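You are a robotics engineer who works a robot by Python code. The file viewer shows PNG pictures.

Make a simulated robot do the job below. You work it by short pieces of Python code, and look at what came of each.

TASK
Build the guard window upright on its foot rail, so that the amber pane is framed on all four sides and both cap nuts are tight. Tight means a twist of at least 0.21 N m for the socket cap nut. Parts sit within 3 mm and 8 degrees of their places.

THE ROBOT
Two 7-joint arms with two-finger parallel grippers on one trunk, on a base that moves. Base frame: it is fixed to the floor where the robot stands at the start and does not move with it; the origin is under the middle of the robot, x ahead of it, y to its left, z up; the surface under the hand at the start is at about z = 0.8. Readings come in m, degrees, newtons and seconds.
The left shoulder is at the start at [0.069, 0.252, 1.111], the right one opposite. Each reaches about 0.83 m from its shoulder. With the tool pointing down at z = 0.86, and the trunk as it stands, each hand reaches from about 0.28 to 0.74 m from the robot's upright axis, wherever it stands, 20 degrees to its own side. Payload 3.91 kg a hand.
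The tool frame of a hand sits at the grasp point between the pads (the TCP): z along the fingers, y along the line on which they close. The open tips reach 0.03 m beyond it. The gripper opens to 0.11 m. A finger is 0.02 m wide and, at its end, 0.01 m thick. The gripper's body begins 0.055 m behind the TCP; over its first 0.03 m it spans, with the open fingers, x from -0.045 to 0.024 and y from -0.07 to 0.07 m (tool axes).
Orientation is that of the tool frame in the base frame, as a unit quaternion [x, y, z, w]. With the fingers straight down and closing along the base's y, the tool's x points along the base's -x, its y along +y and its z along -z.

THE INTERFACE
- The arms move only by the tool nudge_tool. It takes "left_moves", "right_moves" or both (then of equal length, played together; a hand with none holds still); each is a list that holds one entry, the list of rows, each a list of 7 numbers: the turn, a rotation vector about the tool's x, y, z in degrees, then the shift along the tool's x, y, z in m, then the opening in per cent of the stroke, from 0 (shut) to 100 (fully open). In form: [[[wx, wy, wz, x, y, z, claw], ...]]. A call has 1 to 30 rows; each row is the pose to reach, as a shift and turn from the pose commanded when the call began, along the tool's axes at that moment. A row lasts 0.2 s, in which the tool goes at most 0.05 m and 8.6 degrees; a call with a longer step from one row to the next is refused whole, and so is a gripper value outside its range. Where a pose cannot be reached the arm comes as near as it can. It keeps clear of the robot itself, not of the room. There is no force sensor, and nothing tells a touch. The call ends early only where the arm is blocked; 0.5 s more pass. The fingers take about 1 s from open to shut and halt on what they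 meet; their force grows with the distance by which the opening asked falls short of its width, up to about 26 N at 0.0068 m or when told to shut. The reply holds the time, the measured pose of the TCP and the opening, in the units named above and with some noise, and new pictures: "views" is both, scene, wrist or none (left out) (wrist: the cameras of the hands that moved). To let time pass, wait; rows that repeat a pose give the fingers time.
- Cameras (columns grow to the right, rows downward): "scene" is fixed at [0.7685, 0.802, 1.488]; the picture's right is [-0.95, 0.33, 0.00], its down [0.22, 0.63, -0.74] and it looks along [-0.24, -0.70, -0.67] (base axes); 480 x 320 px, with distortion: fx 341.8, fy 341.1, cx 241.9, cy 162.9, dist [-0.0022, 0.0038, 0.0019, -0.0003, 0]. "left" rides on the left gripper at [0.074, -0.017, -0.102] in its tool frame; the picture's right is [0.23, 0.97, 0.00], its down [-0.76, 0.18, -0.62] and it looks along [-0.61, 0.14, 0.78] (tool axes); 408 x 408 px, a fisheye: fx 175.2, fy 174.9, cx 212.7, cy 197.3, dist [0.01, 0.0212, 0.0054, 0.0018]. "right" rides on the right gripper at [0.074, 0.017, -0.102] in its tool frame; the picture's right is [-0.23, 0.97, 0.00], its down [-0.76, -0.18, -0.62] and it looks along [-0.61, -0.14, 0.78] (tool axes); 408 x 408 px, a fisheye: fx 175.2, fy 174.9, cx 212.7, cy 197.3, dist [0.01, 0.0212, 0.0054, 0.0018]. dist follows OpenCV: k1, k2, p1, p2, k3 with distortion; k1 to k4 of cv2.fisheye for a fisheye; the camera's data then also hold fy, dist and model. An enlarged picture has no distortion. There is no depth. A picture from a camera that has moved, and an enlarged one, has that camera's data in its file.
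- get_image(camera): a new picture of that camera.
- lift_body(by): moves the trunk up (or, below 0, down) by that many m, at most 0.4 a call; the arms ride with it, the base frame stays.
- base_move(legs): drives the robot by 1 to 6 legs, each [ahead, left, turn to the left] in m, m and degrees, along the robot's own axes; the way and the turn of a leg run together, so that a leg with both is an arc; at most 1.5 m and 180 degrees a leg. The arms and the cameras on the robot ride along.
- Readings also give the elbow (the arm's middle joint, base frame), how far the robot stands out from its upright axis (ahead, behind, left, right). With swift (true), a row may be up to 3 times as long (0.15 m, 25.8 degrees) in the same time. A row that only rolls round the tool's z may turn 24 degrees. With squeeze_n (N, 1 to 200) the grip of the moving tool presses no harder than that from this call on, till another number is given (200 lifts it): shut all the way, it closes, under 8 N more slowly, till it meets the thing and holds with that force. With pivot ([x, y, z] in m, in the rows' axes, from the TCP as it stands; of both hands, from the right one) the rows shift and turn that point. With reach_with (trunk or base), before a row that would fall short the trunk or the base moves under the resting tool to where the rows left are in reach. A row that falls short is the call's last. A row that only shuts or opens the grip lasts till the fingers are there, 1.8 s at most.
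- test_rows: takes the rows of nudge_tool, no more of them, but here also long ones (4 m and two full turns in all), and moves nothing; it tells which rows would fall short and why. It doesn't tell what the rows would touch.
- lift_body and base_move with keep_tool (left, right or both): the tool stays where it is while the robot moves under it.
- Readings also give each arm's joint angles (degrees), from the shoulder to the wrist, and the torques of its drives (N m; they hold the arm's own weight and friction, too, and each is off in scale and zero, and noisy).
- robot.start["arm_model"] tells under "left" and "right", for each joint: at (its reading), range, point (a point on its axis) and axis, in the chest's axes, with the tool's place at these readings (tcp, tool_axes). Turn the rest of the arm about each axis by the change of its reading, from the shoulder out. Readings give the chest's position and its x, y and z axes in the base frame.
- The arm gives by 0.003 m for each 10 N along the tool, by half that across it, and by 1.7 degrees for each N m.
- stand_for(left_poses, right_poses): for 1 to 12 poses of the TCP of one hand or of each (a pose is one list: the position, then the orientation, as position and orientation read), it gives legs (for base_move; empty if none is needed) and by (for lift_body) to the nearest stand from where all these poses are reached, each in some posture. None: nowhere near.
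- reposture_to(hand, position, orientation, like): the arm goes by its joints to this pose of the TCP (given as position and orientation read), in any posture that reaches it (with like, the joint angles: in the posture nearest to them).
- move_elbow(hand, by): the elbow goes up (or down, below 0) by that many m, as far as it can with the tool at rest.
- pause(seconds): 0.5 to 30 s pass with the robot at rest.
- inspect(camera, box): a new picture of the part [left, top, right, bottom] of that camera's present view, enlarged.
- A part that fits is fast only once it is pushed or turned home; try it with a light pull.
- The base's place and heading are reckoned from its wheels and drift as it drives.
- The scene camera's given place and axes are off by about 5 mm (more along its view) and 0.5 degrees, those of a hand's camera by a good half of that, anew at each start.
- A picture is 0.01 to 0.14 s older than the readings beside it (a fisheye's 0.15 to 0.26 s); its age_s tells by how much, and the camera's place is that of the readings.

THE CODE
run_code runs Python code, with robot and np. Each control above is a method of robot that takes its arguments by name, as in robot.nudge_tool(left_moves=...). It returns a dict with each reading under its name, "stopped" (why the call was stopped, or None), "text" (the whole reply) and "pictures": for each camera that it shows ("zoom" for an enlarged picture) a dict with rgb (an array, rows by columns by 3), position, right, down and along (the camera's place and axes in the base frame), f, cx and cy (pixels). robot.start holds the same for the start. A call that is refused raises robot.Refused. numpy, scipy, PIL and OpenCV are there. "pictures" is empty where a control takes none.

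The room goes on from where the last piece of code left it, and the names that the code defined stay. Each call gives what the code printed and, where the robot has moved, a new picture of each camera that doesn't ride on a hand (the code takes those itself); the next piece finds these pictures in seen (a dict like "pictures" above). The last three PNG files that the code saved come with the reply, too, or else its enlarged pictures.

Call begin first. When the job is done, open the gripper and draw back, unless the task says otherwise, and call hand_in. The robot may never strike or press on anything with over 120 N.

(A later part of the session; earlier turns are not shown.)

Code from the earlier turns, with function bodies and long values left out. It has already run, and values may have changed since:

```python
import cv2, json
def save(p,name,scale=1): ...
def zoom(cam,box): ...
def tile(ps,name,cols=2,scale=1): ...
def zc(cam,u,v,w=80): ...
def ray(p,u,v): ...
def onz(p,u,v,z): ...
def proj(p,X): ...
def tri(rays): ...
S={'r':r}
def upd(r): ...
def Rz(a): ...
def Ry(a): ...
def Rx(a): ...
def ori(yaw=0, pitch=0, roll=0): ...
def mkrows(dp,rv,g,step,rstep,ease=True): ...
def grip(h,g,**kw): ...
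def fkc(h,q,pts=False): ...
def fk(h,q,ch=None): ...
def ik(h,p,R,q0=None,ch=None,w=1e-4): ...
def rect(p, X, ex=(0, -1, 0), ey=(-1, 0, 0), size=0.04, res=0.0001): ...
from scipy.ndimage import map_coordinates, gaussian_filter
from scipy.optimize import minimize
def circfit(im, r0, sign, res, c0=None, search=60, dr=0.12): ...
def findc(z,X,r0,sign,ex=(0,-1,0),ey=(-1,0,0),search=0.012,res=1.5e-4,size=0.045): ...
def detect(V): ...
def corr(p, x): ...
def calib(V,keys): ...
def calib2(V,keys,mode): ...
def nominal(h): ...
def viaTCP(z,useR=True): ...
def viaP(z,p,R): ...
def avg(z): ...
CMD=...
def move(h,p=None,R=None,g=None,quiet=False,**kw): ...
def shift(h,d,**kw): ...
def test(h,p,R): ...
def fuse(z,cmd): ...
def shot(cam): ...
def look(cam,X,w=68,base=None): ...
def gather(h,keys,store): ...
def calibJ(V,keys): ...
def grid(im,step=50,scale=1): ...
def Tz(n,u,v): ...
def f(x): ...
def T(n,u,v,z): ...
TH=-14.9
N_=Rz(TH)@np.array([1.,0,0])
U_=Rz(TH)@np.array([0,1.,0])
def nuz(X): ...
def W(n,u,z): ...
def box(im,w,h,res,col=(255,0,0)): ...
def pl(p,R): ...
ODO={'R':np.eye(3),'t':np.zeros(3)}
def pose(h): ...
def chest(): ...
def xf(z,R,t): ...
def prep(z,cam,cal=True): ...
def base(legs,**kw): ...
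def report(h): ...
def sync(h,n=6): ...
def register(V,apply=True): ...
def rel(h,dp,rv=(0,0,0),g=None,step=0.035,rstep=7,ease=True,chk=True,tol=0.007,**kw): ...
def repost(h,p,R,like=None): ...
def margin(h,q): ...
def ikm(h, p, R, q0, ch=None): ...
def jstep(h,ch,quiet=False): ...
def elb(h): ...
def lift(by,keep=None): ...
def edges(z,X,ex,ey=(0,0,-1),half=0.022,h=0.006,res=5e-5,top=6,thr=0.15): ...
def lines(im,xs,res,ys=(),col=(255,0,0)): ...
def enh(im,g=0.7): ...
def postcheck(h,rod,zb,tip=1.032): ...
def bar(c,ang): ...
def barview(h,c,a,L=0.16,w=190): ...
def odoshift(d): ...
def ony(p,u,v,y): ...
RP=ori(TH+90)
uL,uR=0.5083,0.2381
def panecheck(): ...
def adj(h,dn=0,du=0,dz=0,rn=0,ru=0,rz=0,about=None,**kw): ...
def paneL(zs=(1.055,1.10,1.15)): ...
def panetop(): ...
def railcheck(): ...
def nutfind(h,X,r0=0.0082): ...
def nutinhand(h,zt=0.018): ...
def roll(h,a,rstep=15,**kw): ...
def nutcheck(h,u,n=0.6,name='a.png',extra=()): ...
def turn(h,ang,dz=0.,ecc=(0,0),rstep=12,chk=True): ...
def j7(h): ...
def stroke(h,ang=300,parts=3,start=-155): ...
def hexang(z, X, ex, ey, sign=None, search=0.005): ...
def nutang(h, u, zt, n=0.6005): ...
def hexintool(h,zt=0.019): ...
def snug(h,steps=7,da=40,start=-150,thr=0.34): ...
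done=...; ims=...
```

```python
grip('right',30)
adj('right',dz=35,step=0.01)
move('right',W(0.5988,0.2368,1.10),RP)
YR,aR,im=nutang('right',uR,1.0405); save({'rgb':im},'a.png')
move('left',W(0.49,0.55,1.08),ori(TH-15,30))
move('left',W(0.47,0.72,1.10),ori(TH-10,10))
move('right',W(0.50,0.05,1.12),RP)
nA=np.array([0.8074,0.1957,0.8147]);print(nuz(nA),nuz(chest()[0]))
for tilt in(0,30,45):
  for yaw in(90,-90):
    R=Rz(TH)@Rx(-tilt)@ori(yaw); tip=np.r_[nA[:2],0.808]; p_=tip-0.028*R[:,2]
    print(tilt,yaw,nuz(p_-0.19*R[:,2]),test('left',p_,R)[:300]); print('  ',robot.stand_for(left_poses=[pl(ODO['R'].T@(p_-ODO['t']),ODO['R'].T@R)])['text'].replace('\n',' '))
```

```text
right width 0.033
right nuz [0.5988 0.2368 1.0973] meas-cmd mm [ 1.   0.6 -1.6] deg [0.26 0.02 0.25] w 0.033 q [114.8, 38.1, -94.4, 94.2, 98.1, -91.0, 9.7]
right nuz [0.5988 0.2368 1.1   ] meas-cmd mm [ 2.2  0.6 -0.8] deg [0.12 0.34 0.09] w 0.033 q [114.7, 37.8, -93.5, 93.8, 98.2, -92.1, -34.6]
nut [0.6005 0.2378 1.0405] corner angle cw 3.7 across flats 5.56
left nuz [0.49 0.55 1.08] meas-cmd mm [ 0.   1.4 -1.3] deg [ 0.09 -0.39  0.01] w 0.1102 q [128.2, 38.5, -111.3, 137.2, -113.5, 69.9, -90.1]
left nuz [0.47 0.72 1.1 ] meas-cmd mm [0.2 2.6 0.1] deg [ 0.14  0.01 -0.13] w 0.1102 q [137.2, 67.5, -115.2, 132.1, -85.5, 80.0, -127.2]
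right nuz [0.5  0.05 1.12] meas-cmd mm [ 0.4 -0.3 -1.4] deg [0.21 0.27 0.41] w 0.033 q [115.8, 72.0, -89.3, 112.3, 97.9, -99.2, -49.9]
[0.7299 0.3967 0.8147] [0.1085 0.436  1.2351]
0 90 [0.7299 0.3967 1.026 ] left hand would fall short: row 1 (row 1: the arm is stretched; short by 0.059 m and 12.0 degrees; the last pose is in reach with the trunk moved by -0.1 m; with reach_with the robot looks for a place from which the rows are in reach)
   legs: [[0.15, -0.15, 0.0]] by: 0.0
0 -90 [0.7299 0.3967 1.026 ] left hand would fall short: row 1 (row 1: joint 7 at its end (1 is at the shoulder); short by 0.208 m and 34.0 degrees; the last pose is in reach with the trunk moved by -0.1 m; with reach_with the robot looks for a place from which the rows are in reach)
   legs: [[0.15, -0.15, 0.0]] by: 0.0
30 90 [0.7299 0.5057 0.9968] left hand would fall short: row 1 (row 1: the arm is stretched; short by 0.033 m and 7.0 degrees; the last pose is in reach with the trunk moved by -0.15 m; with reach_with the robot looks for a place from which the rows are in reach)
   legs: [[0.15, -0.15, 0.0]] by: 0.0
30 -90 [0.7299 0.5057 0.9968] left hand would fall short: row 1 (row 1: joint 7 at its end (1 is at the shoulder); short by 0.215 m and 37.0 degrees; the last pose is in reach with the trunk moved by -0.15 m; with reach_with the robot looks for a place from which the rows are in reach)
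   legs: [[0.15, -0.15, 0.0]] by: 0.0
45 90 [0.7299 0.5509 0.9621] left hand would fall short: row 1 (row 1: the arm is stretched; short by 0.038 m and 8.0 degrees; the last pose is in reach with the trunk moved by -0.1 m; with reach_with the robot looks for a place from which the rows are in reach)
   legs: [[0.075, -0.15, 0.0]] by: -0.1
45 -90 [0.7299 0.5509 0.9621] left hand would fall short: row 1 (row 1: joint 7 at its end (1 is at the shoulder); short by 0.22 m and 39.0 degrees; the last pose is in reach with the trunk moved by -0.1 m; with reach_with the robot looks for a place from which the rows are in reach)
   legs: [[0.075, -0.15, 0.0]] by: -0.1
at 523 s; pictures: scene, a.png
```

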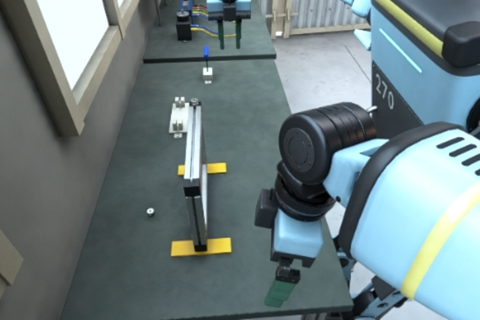

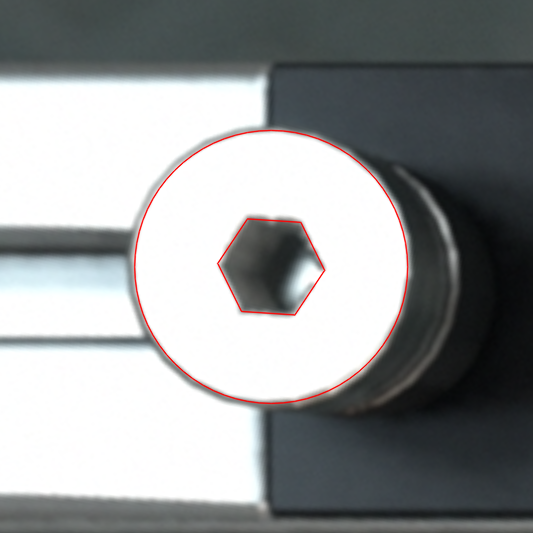

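```python
move('left',W(0.47,0.78,1.16),ori(TH+30,10))
move('right',W(0.45,0.0,1.18),RP)
lift(-0.13)
def boxdist(P):
    q=np.array([P@N_,P@U_,P[:,2]]).T; lo=np.array([0.585,0.223,0.8]);hi=np.array([0.615,0.523,1.042])
    return np.linalg.norm(np.maximum(np.maximum(lo-q,q-hi),0),axis=1)
def clear(h,q):
    p,R,P=fk(h,q);t=np.linspace(0,1,30)[:,None]
    return boxdist(P[3]+(P[5]-P[3])*t).min(),boxdist(P[5]+(p-0.055*R[:,2]-P[5])*t).min(),boxdist(P[1]+(P[3]-P[1])*t).min()
q0=np.array(S['r']['left_joint angles'])
for tilt in(0,20,30,45):
    R=Rz(TH)@Rx(-tilt)@ori(90); tip=np.r_[nA[:2],0.808]; p_=tip-0.028*R[:,2]
    for j3 in(-70,-95,-120):
        qq=np.array([110,30,j3,60,-90,70,-30.]);q,e=ik('left',p_,R,qq)
        print(tilt,np.round(q),round(e,4),'elbow',nuz(fk('left',q)[2][3]),'clear',np.round(clear('left',q),3))
```

```text
left nuz [0.47 0.78 1.16] meas-cmd mm [-0.4 -0.  -0.4] deg [ 0.05 -0.17  0.13] w 0.1102 q [143.9, 71.6, -112.4, 126.8, -81.1, 94.3, -96.5]
right nuz [ 0.45 -0.    1.18] meas-cmd mm [ 2.7  1.  -1.2] deg [0.23 0.11 0.41] w 0.033 q [120.8, 80.6, -83.8, 113.5, 102.4, -109.6, -55.5]
chest [0.1563 0.4362 1.0946] [-0.351, 0.163] pitch 30.829069175227737
left nuz [0.4709 0.7804 1.0306] meas-cmd mm [0. 0. 0.] deg [0. 0. 0.] w 0.1102 q [110.4, 73.6, -48.9, 133.7, -80.5, 114.3, -90.6]
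right nuz [0.4524 0.0008 1.0488] meas-cmd mm [0. 0. 0.] deg [0. 0. 0.] w 0.033 q [123.7, 85.6, -63.1, 120.5, 106.5, -115.2, -52.3]
0 [113. -11. -86.  35. -99.  87. -44.] 0.0 elbow [0.4941 0.5951 1.0453] clear [0.    0.115 0.116]
0 [117. -11. -95.  35. -89.  84. -44.] 0.0 elbow [0.4954 0.5951 1.0574] clear [0.    0.115 0.116]
0 [118. -11. -99.  35. -85.  83. -44.] 0.0 elbow [0.4956 0.5945 1.0617] clear [0.002 0.115 0.116]
20 [110.   5. -83.  53. -89.  74. -44.] 0.0 elbow [0.5046 0.6819 1.0265] clear [0.041 0.115 0.178]
20 [113.   5. -88.  53. -84.  71. -44.] 0.0 elbow [0.5064 0.6828 1.0374] clear [0.041 0.115 0.178]
20 [114.   5. -92.  53. -80.  70. -44.] 0.0 elbow [0.5074 0.6828 1.0451] clear [0.042 0.115 0.178]
30 [107.  10. -80.  58. -84.  68. -47.] 0.0 elbow [0.5004 0.7118 1.0097] clear [0.064 0.115 0.207]
30 [109.  10. -84.  58. -80.  66. -47.] 0.0 elbow [0.5022 0.7131 1.0185] clear [0.065 0.115 0.207]
30 [113.  10. -93.  58. -72.  61. -49.] 0.0 elbow [0.5056 0.7137 1.0385] clear [0.065 0.115 0.207]
45 [ 98.  14. -69.  60. -81.  63. -56.] 0.0 elbow [0.4843 0.7379 0.9668] clear [0.092 0.115 0.237]
45 [103.  15. -79.  60. -72.  58. -58.] 0.0 elbow [0.4905 0.7441 0.988 ] clear [0.094 0.115 0.24 ]
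45 [106.  16. -84.  60. -66.  55. -59.] 0.0 elbow [0.494  0.7461 1.0013] clear [0.095 0.115 0.241]
at 529 s; pictures: scene
```

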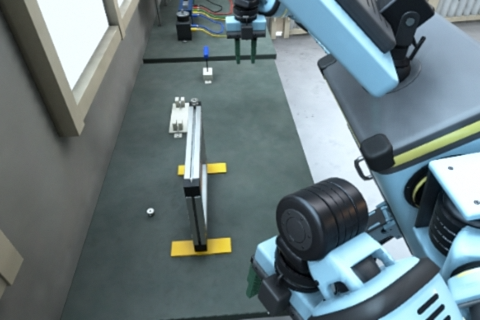

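```python
RN=Rz(TH)@Rx(-50)@ori(90)
tipA=np.r_[nA[:2],0.8115]-0.005*U_; gN=tipA-0.03*RN[:,2]; print(nuz(gN))
move('left',W(0.50,0.78,1.05),ori(TH+10,30))
upd(robot.pause(seconds=0.5));b=shot('left');save(b,'a.png',2)
way=[(W(0.62,0.70,1.02),Rz(TH)@Rx(-25)@ori(55,10)),(W(0.73,0.60,0.96),RN),(W(0.73,0.50,0.90),RN),(gN-0.04*RN[:,2],RN),(gN,RN)]
q=np.array(S['r']['left_joint angles'])
for p_,R in way:
    q,e=ik('left',p_,R,q);print(np.round(q),round(e,4),'elbow',nuz(fk('left',q)[2][3]),'clear',np.round(clear('left',q),3),test('left',p_,R)[:100])
```

```text
[0.7299 0.4147 0.8308]
left nuz [0.5  0.78 1.05] meas-cmd mm [-2.1  0.9  0.1] deg [ 0.05 -0.18  0.02] w 0.1102 q [112.6, 79.0, -49.1, 140.4, -94.6, 101.8, -112.5]
[111.  53. -55. 102. -84. 101. -74.] 0.0 elbow [0.3952 0.9373 1.0612] clear [0.281 0.195 0.418] every row is in reach
[102.  35. -55.  70. -70.  81. -60.] 0.0 elbow [0.452  0.8572 1.0076] clear [0.252 0.166 0.355] every row is in reach
[ 98.  25. -59.  69. -76.  71. -57.] 0.0 elbow [0.4691 0.8045 0.9779] clear [0.165 0.117 0.304] every row is in reach
[ 96.  18. -62.  64. -79.  66. -58.] 0.0 elbow [0.4752 0.7644 0.9601] clear [0.121 0.115 0.265] every row is in reach
[ 95.  14. -63.  60. -80.  63. -59.] 0.0 elbow [0.4771 0.7374 0.9511] clear [0.097 0.115 0.24 ] every row is in reach
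at 532 s; pictures: scene, a.png
```

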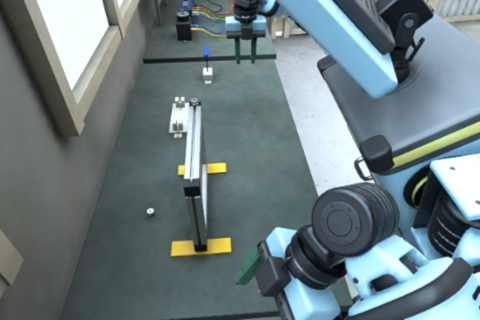

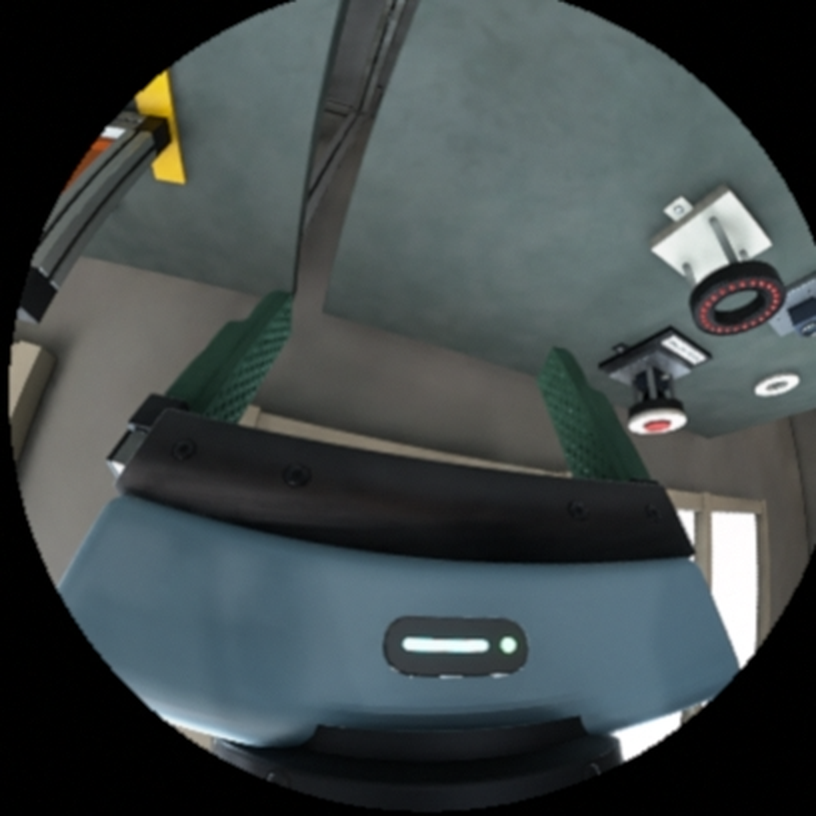

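```python
print('neighbour things',[nuz(onz(b,u/2,v/2,0.8)) for u,v in[(652,245),(722,188),(600,365),(668,328)]])
move('left',*way[0],g=40);print(elb('left'),clear('left',np.array(S['r']['left_joint angles'])))
move('left',*way[1]);print(elb('left'),clear('left',np.array(S['r']['left_joint angles'])))
move('left',*way[2],step=0.02);print(elb('left'),clear('left',np.array(S['r']['left_joint angles'])))
YA,z,im=nutfind('left',nA); tile([shot('left'),im],'a.png',2,1.8)
```

```text
neighbour things [array([0.5274, 1.0344, 0.8   ]), array([0.4268, 1.0302, 0.8   ]), array([0.7716, 1.1976, 0.8   ]), array([0.6185, 1.1952, 0.8   ])]
left nuz [0.62 0.7  1.02] meas-cmd mm [-2.1 -0.1 -0.1] deg [-0.06 -0.02  0.24] w 0.0437 q [109.1, 52.8, -52.8, 103.1, -84.3, 101.9, -72.9]
[0.3958 0.9384 1.0543] (np.float64(0.2818566425603736), np.float64(0.19595962778458065), np.float64(0.41735815563165696))
left nuz [0.73 0.6  0.96] meas-cmd mm [-1.  -0.9 -1.5] deg [-0.33 -0.13 -0.2 ] w 0.0437 q [99.5, 34.1, -50.3, 70.5, -72.9, 82.9, -59.3]
[0.4536 0.8536 0.9955] (np.float64(0.25020149696238236), np.float64(0.1641145195227502), np.float64(0.35168714745259083))
left nuz [0.73 0.5  0.9 ] meas-cmd mm [-2.2 -1.7 -2.8] deg [-0.2  -0.3  -0.02] w 0.0437 q [95.7, 24.4, -54.9, 70.2, -79.5, 72.9, -56.2]
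[0.4655 0.8028 0.97  ] (np.float64(0.16183975929483924), np.float64(0.11337389505372815), np.float64(0.3016990125034132))
nut [0.7312 0.3953 0.8147] r 0.008290034103597597 e 4.9109021366898275e-05 in tool [  1.8754  -2.6331 132.9586]
at 540 s; pictures: scene, a.png
```

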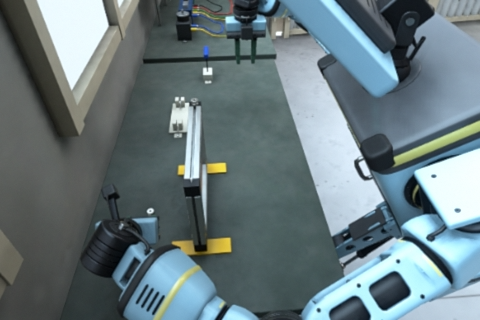

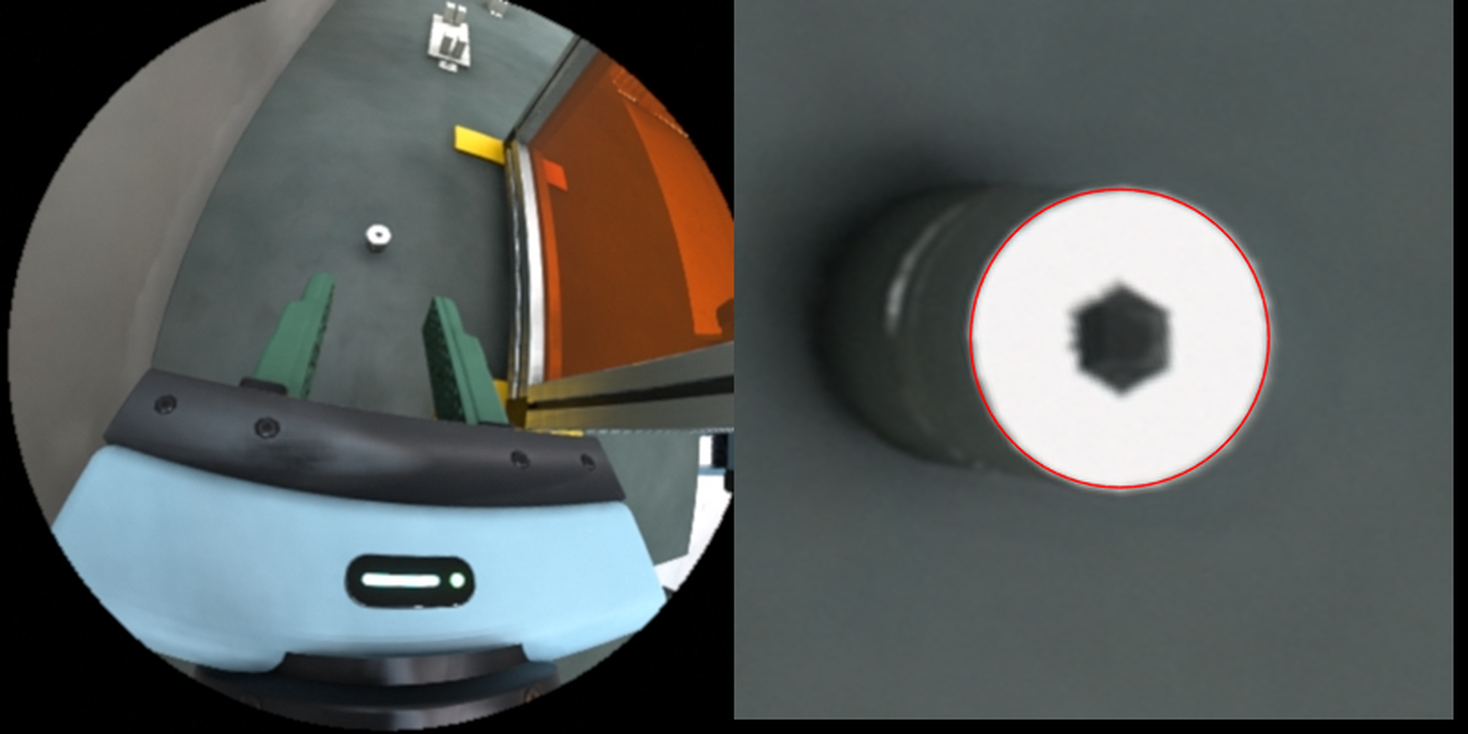

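```python
sync('left',3)
tipA=np.r_[YA[:2],0.8115]-0.006*U_; gN=tipA-0.03*RN[:,2]
move('left',gN-0.035*RN[:,2],RN,step=0.015);print(elb('left'),clear('left',np.array(S['r']['left_joint angles'])))
YA,z,im=nutfind('left',nA)
tile([shot('left'),look('scene',W(0.66,0.52,0.95),w=200)],'a.png',2,1.8)
```

```text
sync left [-1.9215 -0.3926 -1.4667] [-0.2297 -0.0952  0.0048]
left nuz [0.7312 0.4391 0.8533] meas-cmd mm [-0.5  1.4  1.7] deg [ 0.23 -0.24 -0.2 ] w 0.0437 q [94.2, 16.3, -58.0, 63.4, -83.2, 67.8, -57.7]
[0.4766 0.753  0.9556] (np.float64(0.11558629739658441), np.float64(0.1158790803305052), np.float64(0.25651943273202604))
nut [0.7302 0.3957 0.8147] r 0.008293902554455479 e 5.248056831550727e-05 in tool [-1.893   0.749  59.8711]
at 543 s; pictures: scene, a.png
```

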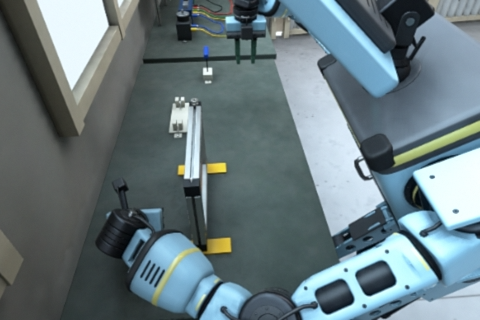

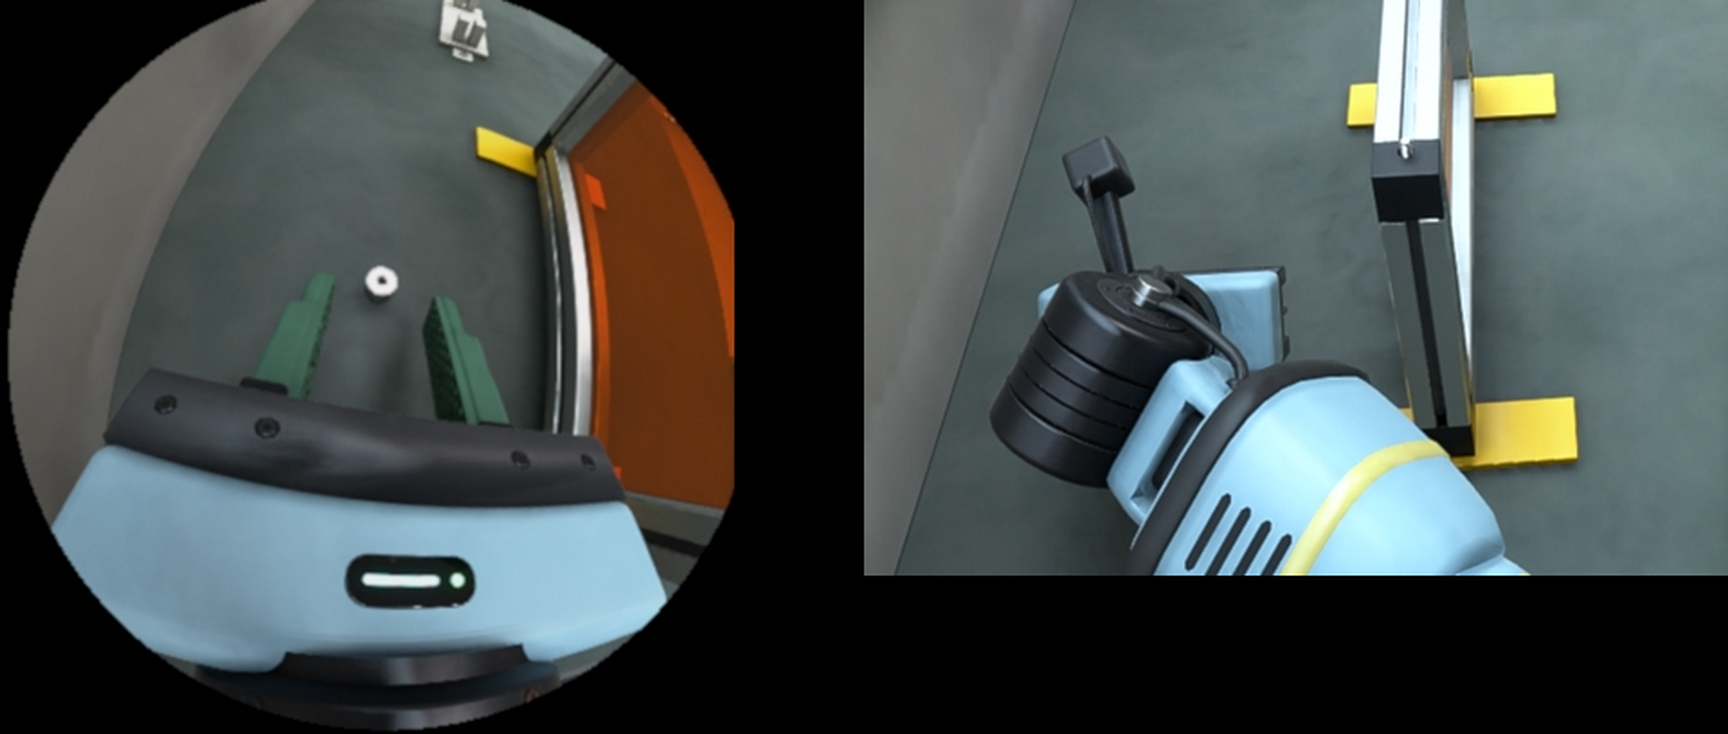

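```python
tipA=np.r_[YA[:2],0.8108]-0.007*U_; gN=tipA-0.03*RN[:,2]
move('left',gN,RN,step=0.008);print(elb('left'),clear('left',np.array(S['r']['left_joint angles'])),S['r']['left_joint torques'])
YA2,z,im=nutfind('left',nA)
tile([z,look('scene',W(0.66,0.52,0.95),w=200)],'a.png',2,1.8)
```

```text
left nuz [0.7302 0.4117 0.8301] meas-cmd mm [1.6 1.5 0.2] deg [ 0.29 -0.15 -0.24] w 0.0437 q [93.2, 12.2, -59.2, 59.4, -84.4, 65.3, -59.3]
[0.4756 0.7313 0.9466] (np.float64(0.09275544436351837), np.float64(0.11487973663518747), np.float64(0.23475156975284767)) [20.96, -0.64, 5.76, 4.96, 0.48, -0.36, 0.03]
nut [0.731  0.3952 0.8147] r 0.008260492479680118 e 5.19642793745291e-05 in tool [-0.8037  0.0357 24.0158]
at 545 s; pictures: scene, a.png
```

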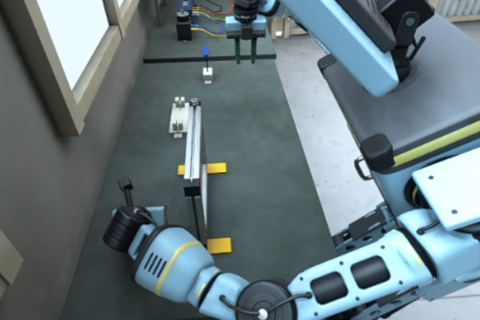

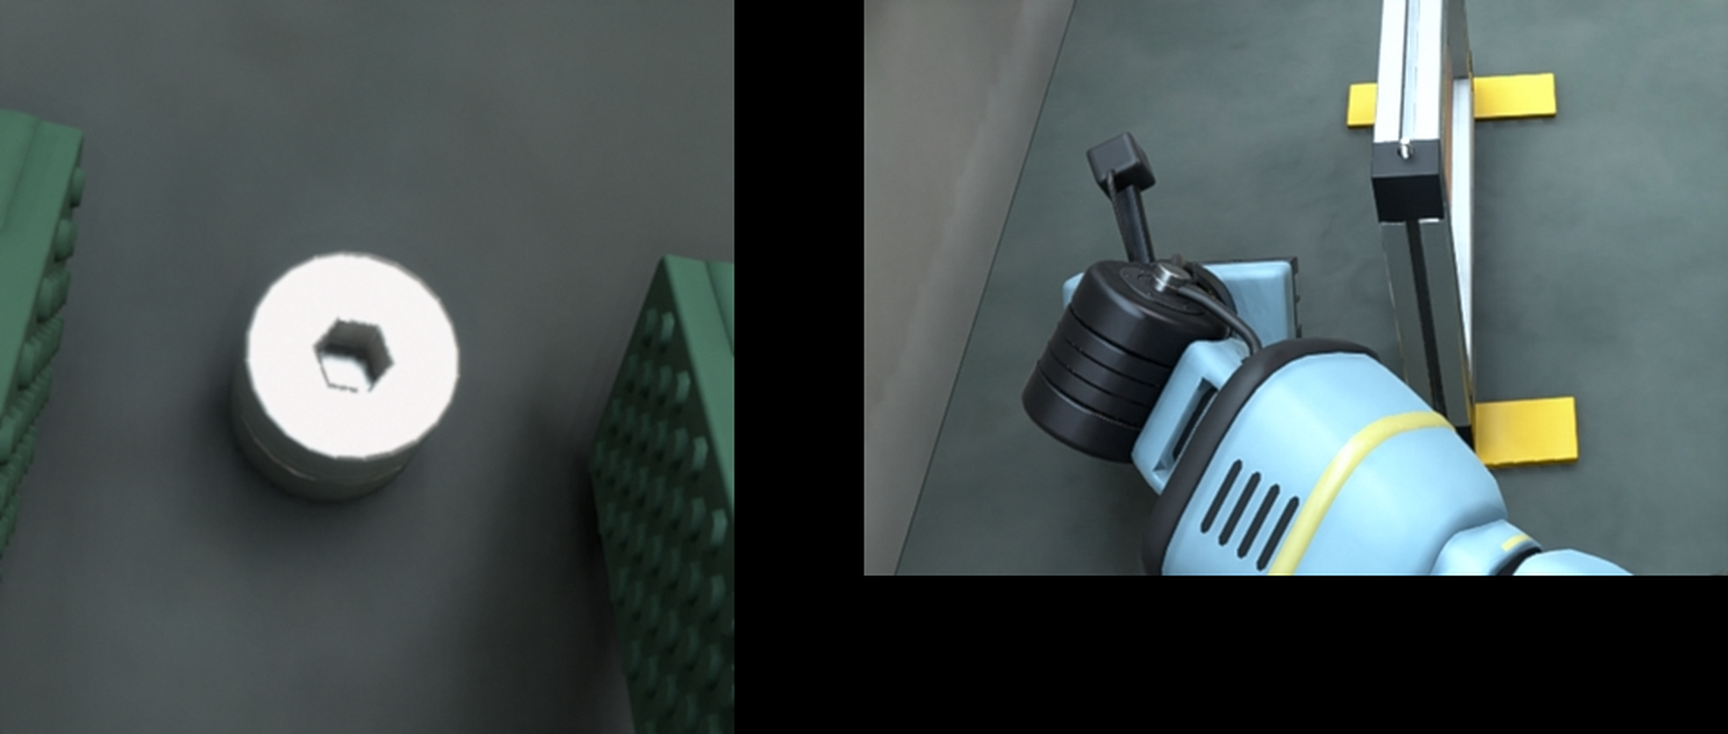

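```python
grip('left',22);grip('left',0);upd(robot.pause(seconds=0.5))
pre=look('left',YA2)
shift('left',0.01*U_+[0,0,0.02],step=0.008)
post=look('left',YA2+0.01*U_+[0,0,0.02])
move('left',W(0.73,0.50,0.92),RN,step=0.02)
move('left',W(0.72,0.57,1.06),RN);print(elb('left'))
move('left',W(0.62,0.60,1.13),RN);print(elb('left'))
move('left',W(0.50,0.55,1.08),RN);print(elb('left'))
tile([pre,post],'a.png',2,1.5)
q=np.array(S['r']['left_joint angles'])
for p_ in(W(0.48,0.47,0.95),W(0.48,0.45,0.83)):
    q,e=ik('left',p_,RN,q);print(np.round(q),round(e,4),'elbow',nuz(fk('left',q)[2][3]),'clear',np.round(clear('left',q),3),test('left',p_,RN)[:100])
```

```text
left width 0.0238
left width 0.0162
left nuz [0.7302 0.4217 0.8501] meas-cmd mm [1.9 3.  0. ] deg [ 0.34  0.33 -0.19] w 0.0161 q [94.5, 14.0, -58.7, 61.6, -83.6, 67.1, -57.2]
left nuz [0.73 0.5  0.92] meas-cmd mm [0.1 2.1 1.9] deg [ 0.16  0.27 -0.26] w 0.0161 q [98.2, 24.2, -54.7, 69.6, -78.9, 75.1, -54.5]
left nuz [0.72 0.57 1.06] meas-cmd mm [-1.7  0.5  2. ] deg [ 0.34  0.33 -0.19] w 0.0161 q [109.9, 30.8, -49.4, 71.3, -71.9, 88.0, -48.1]
[0.469  0.833  1.0449]
left nuz [0.62 0.6  1.13] meas-cmd mm [-0.   0.1  2.4] deg [ 0.34  0.33 -0.19] w 0.0161 q [110.7, 42.7, -43.3, 93.9, -64.3, 89.8, -31.9]
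[0.4351 0.8968 1.0592]
left nuz [0.5  0.55 1.08] meas-cmd mm [ 0.2 -0.9  0.8] deg [ 0.27  0.24 -0.15] w 0.0161 q [103.5, 50.9, -43.9, 125.2, -66.5, 74.6, -14.5]
[0.3988 0.9311 1.0346]
[ 90.  43. -57. 132. -93.  63.  -9.] 0.0 elbow [0.4079 0.8937 0.9593] clear [0.143 0.105 0.395] every row is in reach
[  77.   41.  -66.  126. -107.   54.  -18.] 0.0 elbow [0.3789 0.8831 0.903 ] clear [0.128 0.105 0.403] every row is in reach
at 555 s; pictures: scene, a.png
```

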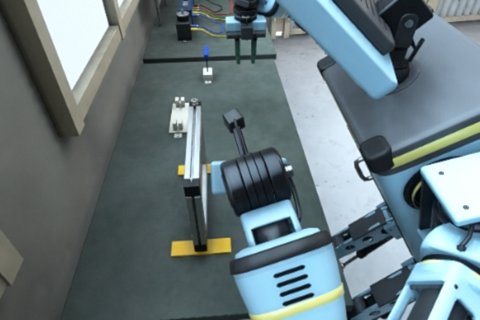

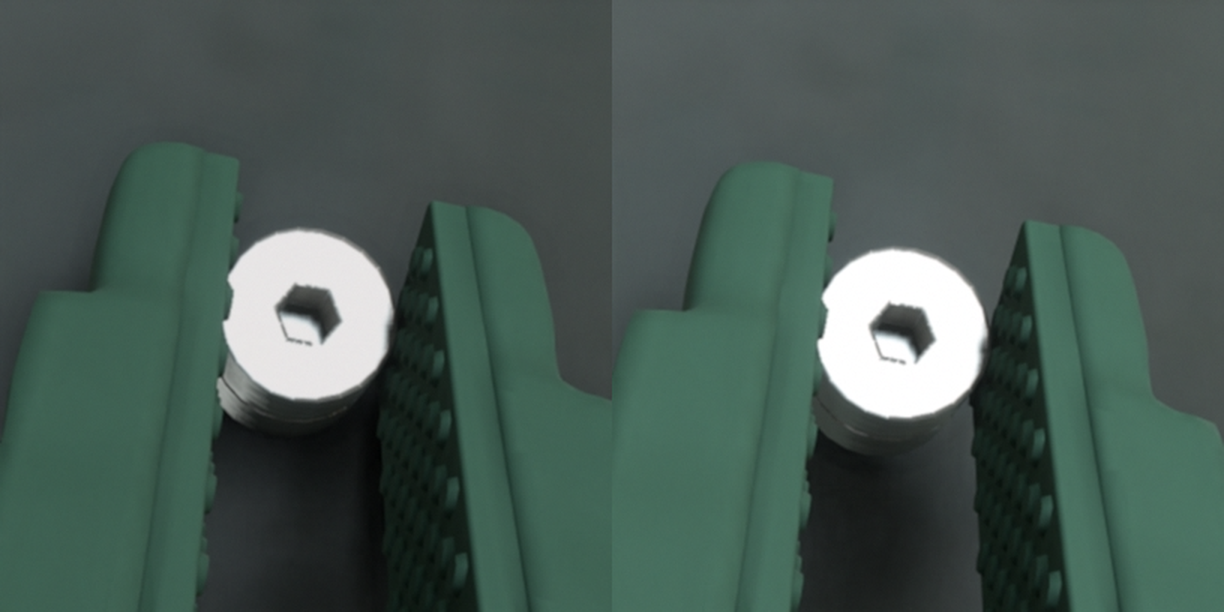

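```python
lift(0.135,'left');print(elb('left'))
pS=W(0.47,0.50,gN[2])
move('left',pS+[0,0,0.12],RN);print(elb('left'))
move('left',pS+[0,0,0.012],RN,step=0.02);print(elb('left'))
Xn=pS+(YA2-gN)
upd(robot.pause(seconds=0.5))
zs=look('scene',Xn); tile([zs,look('left',Xn+[0,0,0.012])],'a.png',2,1.6)
```

```text
chest [0.1091 0.4374 1.233 ] [-0.481, 0.033] pitch 14.983571086171084
left nuz [0.5  0.55 1.08] meas-cmd mm [1.2 0.1 2.2] deg [ 0.26  0.06 -0.16] w 0.0161 q [74.2, 53.8, -57.0, 120.5, -76.5, 61.7, -32.9]
right nuz [0.4523 0.0007 1.1823] meas-cmd mm [0. 0. 0.] deg [0. 0. 0.] w 0.033 q [102.0, 79.2, -60.0, 113.4, 101.2, -115.0, -54.4]
[0.3299 0.9414 1.1306]
left nuz [0.47   0.5    0.9501] meas-cmd mm [1.4 1.6 0.6] deg [ 0.2  -0.02 -0.13] w 0.0161 q [60.9, 47.5, -66.3, 119.3, -94.9, 50.0, -33.6]
[0.3172 0.9146 1.0678]
left nuz [0.47   0.5    0.8421] meas-cmd mm [0.4 0.3 1.1] deg [ 0.32 -0.11 -0.16] w 0.0161 q [52.6, 43.5, -70.9, 106.6, -95.4, 42.0, -47.9]
[0.3003 0.8926 1.0257]
at 563 s; pictures: scene, a.png
```

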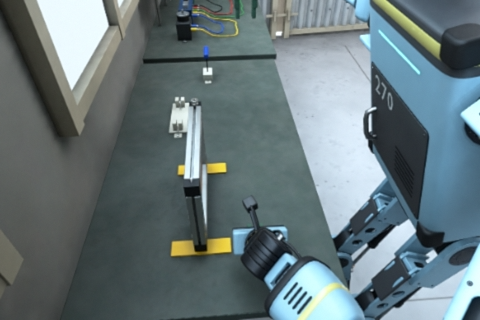

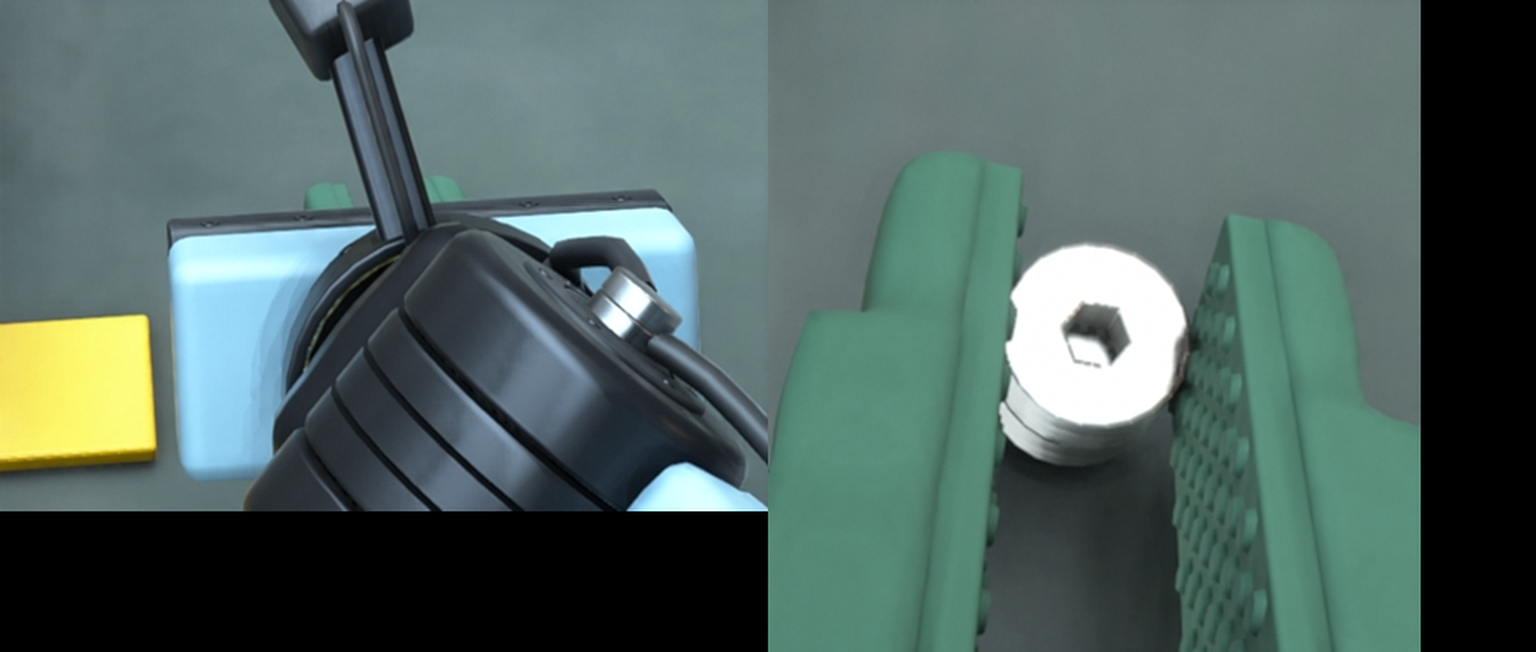

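```python
move('left',pS+[0,0,0.003],RN,step=0.004);print(S['r']['left_joint torques'])
move('left',pS+[0,0,-0.0008],RN,step=0.0015);print(S['r']['left_joint torques'])
grip('left',22);grip('left',40)
move('left',pS-0.03*RN[:,2]+[0,0,0.02],RN,step=0.012)
YA3,z,im=nutfind('left',Xn)
move('left',np.r_[YA3[:2],0.92],RP);print(elb('left'))
move('left',np.r_[YA3[:2],0.865],RP,step=0.015)
YA3,z,im2=nutfind('left',YA3)
tile([im,z,im2],'a.png',3,1.2)
```

```text
left nuz [0.47   0.5    0.8331] meas-cmd mm [0.2 1.  2.1] deg [ 0.2  -0.02 -0.13] w 0.0161 q [51.9, 42.9, -71.1, 105.3, -95.2, 41.5, -49.3]
[12.21, 3.91, 6.33, 5.38, 0.37, -0.5, -0.02]
left nuz [0.47   0.5    0.8293] meas-cmd mm [ 0.1 -0.3  3.3] deg [ 0.2  -0.02 -0.13] w 0.0161 q [51.7, 42.8, -71.1, 104.8, -95.0, 41.3, -49.9]
[11.37, 3.49, 5.69, 4.94, 0.33, -0.3, -0.07]
left width 0.024
left width 0.0444
left nuz [0.47   0.523  0.8694] meas-cmd mm [1.  1.1 1.4] deg [ 0.2  -0.02 -0.13] w 0.0444 q [53.5, 48.2, -68.7, 111.0, -92.4, 44.0, -47.8]
nut [0.4709 0.4832 0.8147] r 0.008290818873550954 e 3.4546985062248586e-05 in tool [-16.215   -0.8442  66.9317]
left nuz [0.4709 0.4832 0.92  ] meas-cmd mm [-1.3  0.9  1.9] deg [ 0.41 -0.03  0.09] w 0.0444 q [79.7, 22.7, -83.0, 110.8, -112.8, 95.4, -3.8]
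[0.4202 0.7844 1.0974]
left nuz [0.4709 0.4832 0.865 ] meas-cmd mm [-0.4  0.2  1.2] deg [0.39 0.13 0.09] w 0.0444 q [75.4, 22.4, -86.7, 106.3, -118.4, 90.0, -6.3]
nut [0.4708 0.4816 0.8147] r 0.008299550668709703 e 5.692683309041016e-05 in tool [ 2.0087 -0.1232 51.2855]
at 573 s; pictures: scene, a.png
```

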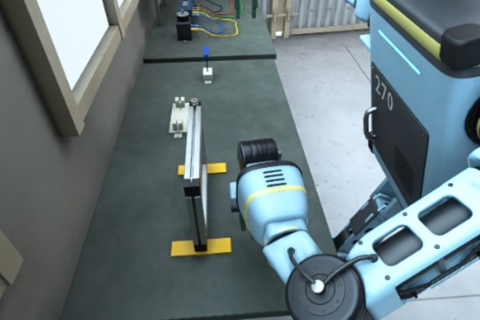

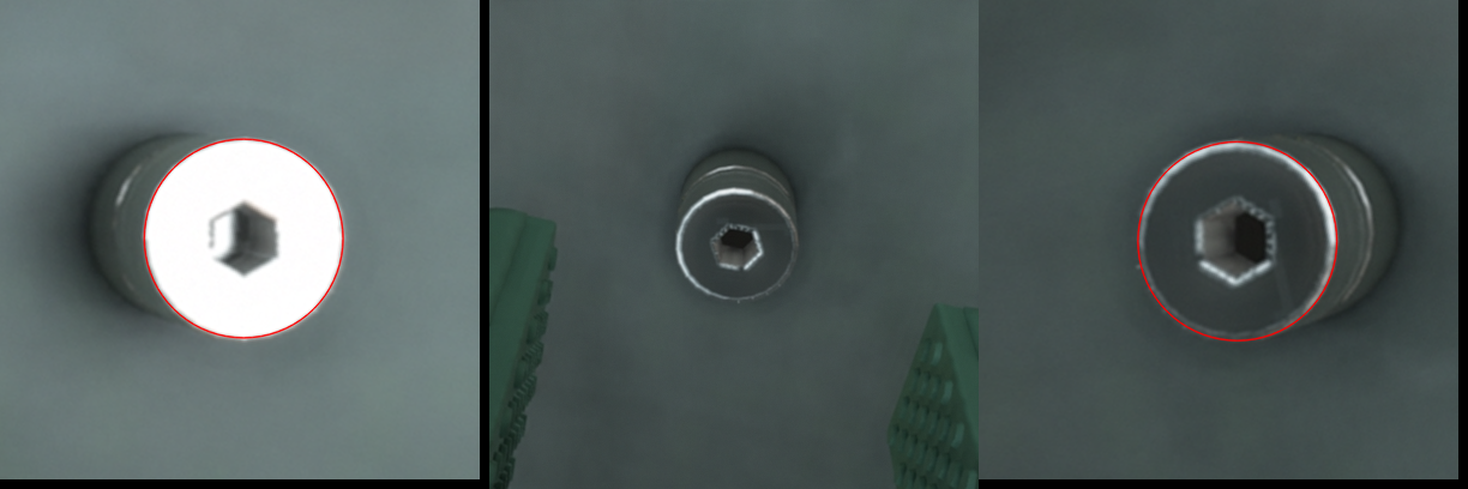

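```python
sync('left',8)
move('left',W(0.4708,0.4823,0.85),RP,step=0.012)
move('left',W(0.4708,0.4823,0.8335),RP,step=0.006)
Y,z,im=nutfind('left',YA3); tile([z,im,look('scene',YA3)],'a.png',3,1.2)
```

```text
sync left [0.4527 0.5041 1.7373] [ 0.264  -0.075  -0.0811]
left nuz [0.4708 0.4823 0.85  ] meas-cmd mm [-0.6  0.5 -0.2] deg [-0.18  0.14  0.16] w 0.0444 q [74.0, 22.1, -87.6, 104.7, -119.9, 88.0, -7.0]
left nuz [0.4708 0.4823 0.8335] meas-cmd mm [ 0.  -0.4 -1.1] deg [-0.18  0.14  0.16] w 0.0444 q [72.7, 21.8, -88.6, 102.7, -121.3, 86.2, -7.8]
nut [0.4705 0.4827 0.8147] r 0.008452605427810967 e 6.205748635984706e-05 in tool [-0.5158 -0.2867 18.7125]
at 576 s; pictures: scene, a.png
```

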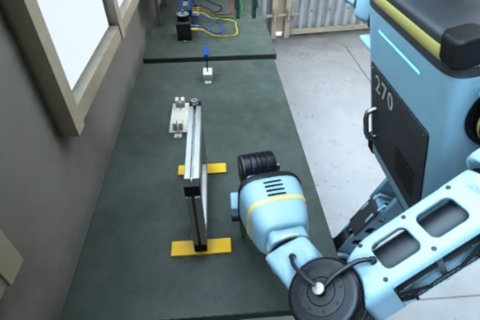

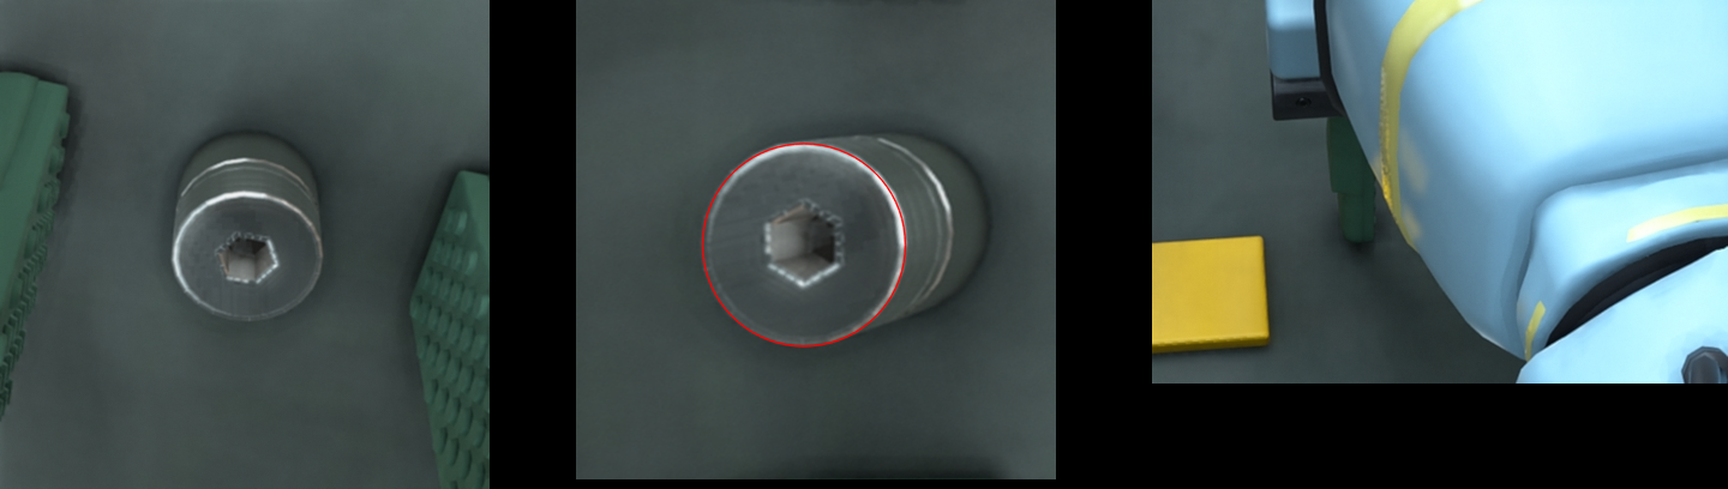

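```python
grip('left',22);grip('left',0);upd(robot.pause(seconds=0.5))
shift('left',[0,0,0.03],step=0.01)
z2,im2=nutinhand('left',0.0187)
move('left',W(0.47,0.49,1.09),RP)
move('left',W(0.6,uL,1.09),RP)
move('left',W(0.6,uL,1.075),RP,step=0.006)
move('right',W(0.49,0.20,1.10),ori(TH+30,30),g=100)
print(test('right',W(0.51,0.40,1.065),ori(TH+25,42)))
move('right',W(0.51,0.40,1.065),ori(TH+25,42))
o=nutcheck('left',uL); tile([im2,shot('right')],'b.png',2,1.5)
```

```text
left width 0.0243
left width 0.0162
left nuz [0.4708 0.4823 0.8635] meas-cmd mm [ 0.6 -1.4 -0.4] deg [-0.18  0.14  0.16] w 0.0162 q [75.0, 22.3, -86.7, 106.0, -118.7, 89.4, -6.4]
nut in tool [ 3.8904 -1.2418 18.7   ] 0.007656397695855616 0.00031558750547770417
left nuz [0.47 0.49 1.09] meas-cmd mm [ 0.7 -0.5 -0.9] deg [-0.18  0.14  0.16] w 0.0162 q [103.5, 23.8, -79.1, 114.8, -86.8, 99.8, 1.8]
left nuz [0.6    0.5083 1.09  ] meas-cmd mm [-1.  -1.3  0.4] deg [-0.18  0.14  0.16] w 0.0162 q [104.2, 20.8, -79.9, 87.6, -91.0, 99.6, -22.8]
left nuz [0.6    0.5083 1.075 ] meas-cmd mm [-0.9  0.7  0.3] deg [-0.18  0.14  0.16] w 0.0162 q [102.9, 21.0, -80.6, 87.7, -92.2, 98.4, -23.0]
right nuz [0.49 0.2  1.1 ] meas-cmd mm [1.3 0.4 1.8] deg [-0.04 -0.17 -0.04] w 0.11 q [91.6, 68.7, -66.8, 138.2, 76.0, -77.1, 38.9]
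every row is in reach
right nuz [0.51  0.4   1.065] meas-cmd mm [ 0.5 -0.8  0.4] deg [-0.2  -0.19 -0.02] w 0.11 q [87.8, 29.1, -77.7, 132.5, 40.8, -90.1, 70.5]
picture right (n,u): scene [-0.991  -0.1337] other [ 0.5745 -0.8185]
[19.91, 0.33, 7.77, 0.9, -0.05, 0.08, -0.02]
at 591 s; pictures: scene, a.png, b.png
```

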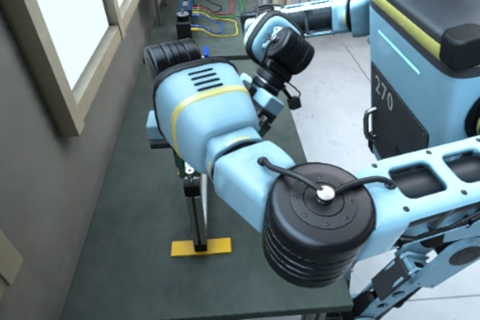

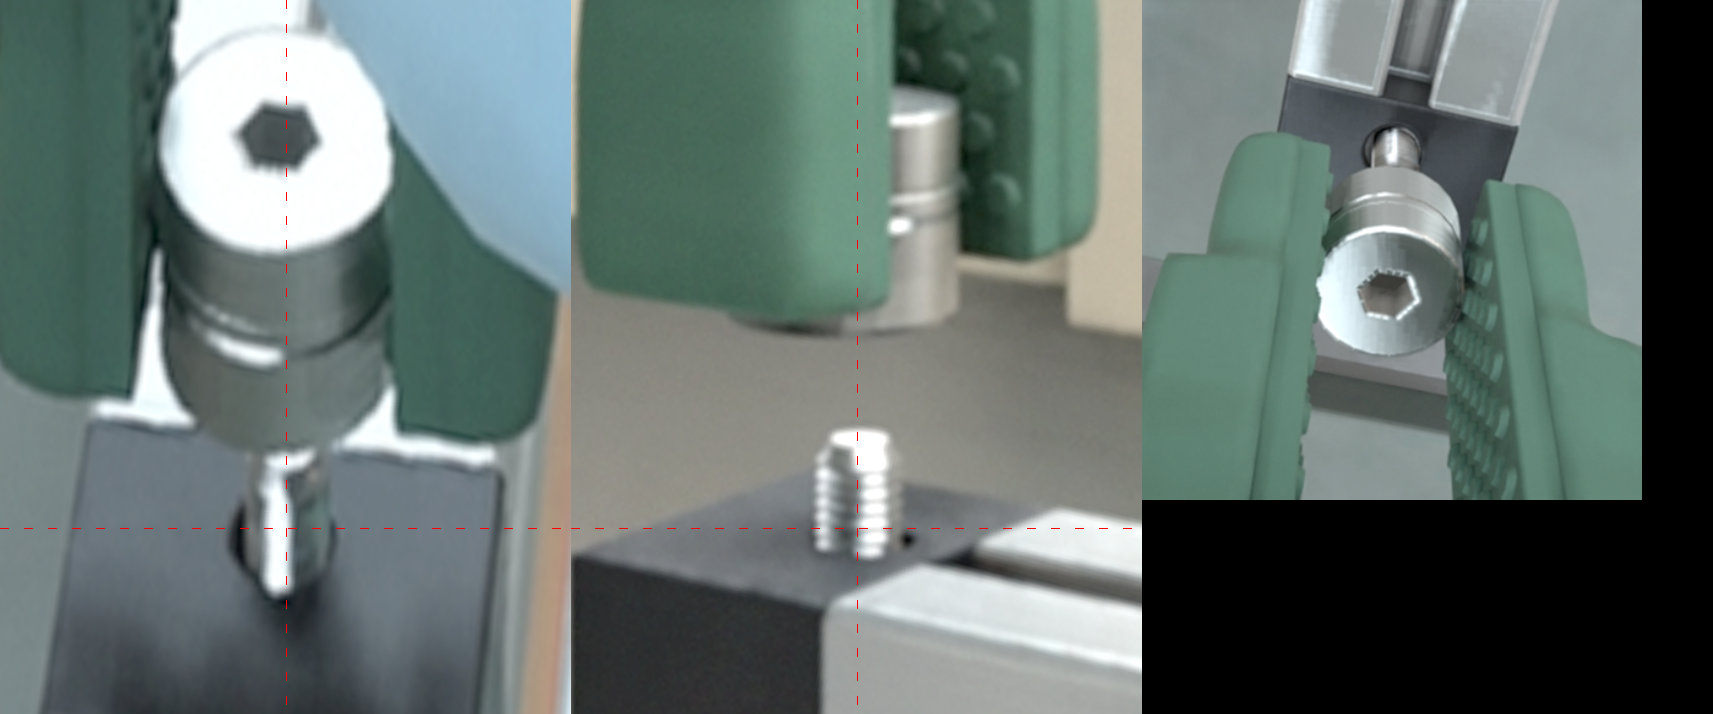

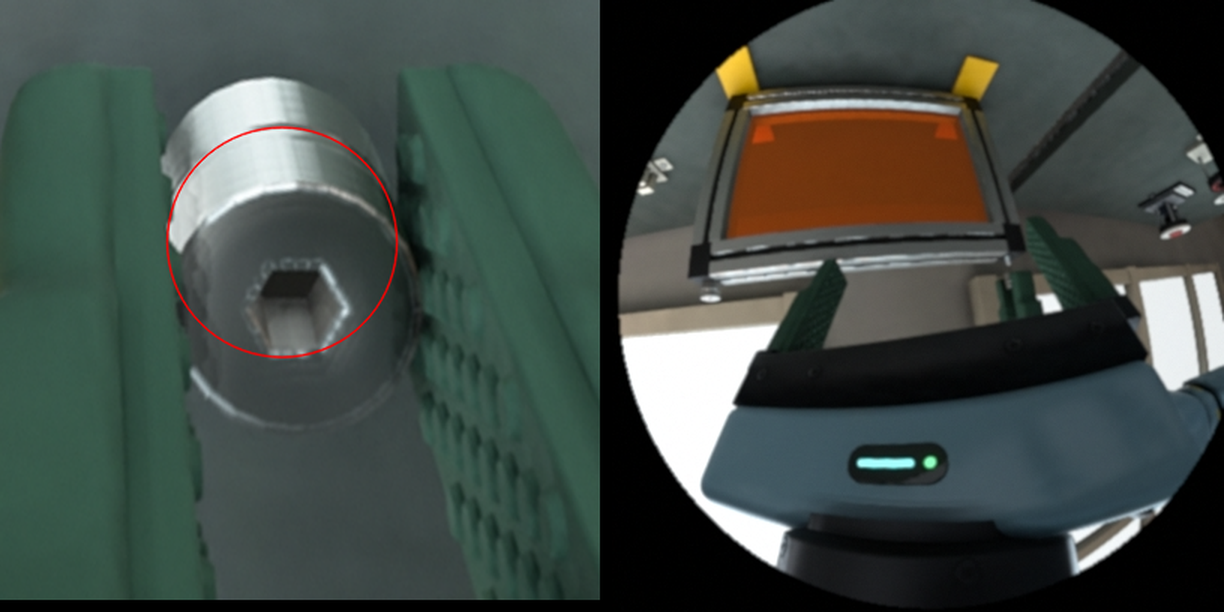

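```python
adj('left',dn=-0.5,du=-1.6,dz=-6.5,step=0.002)
o=nutcheck('left',uL)
```

```text
left nuz [0.5995 0.5067 1.0685] meas-cmd mm [ 0.5 -0.  -0.6] deg [-0.18  0.14  0.16] w 0.0162 q [102.8, 20.9, -81.8, 87.7, -92.1, 97.2, -22.8]
picture right (n,u): scene [-0.991  -0.1337] other [ 0.5745 -0.8185]
[19.78, 0.03, 7.79, 0.96, -0.04, 0.09, -0.02]
at 593 s; pictures: scene, a.png
```

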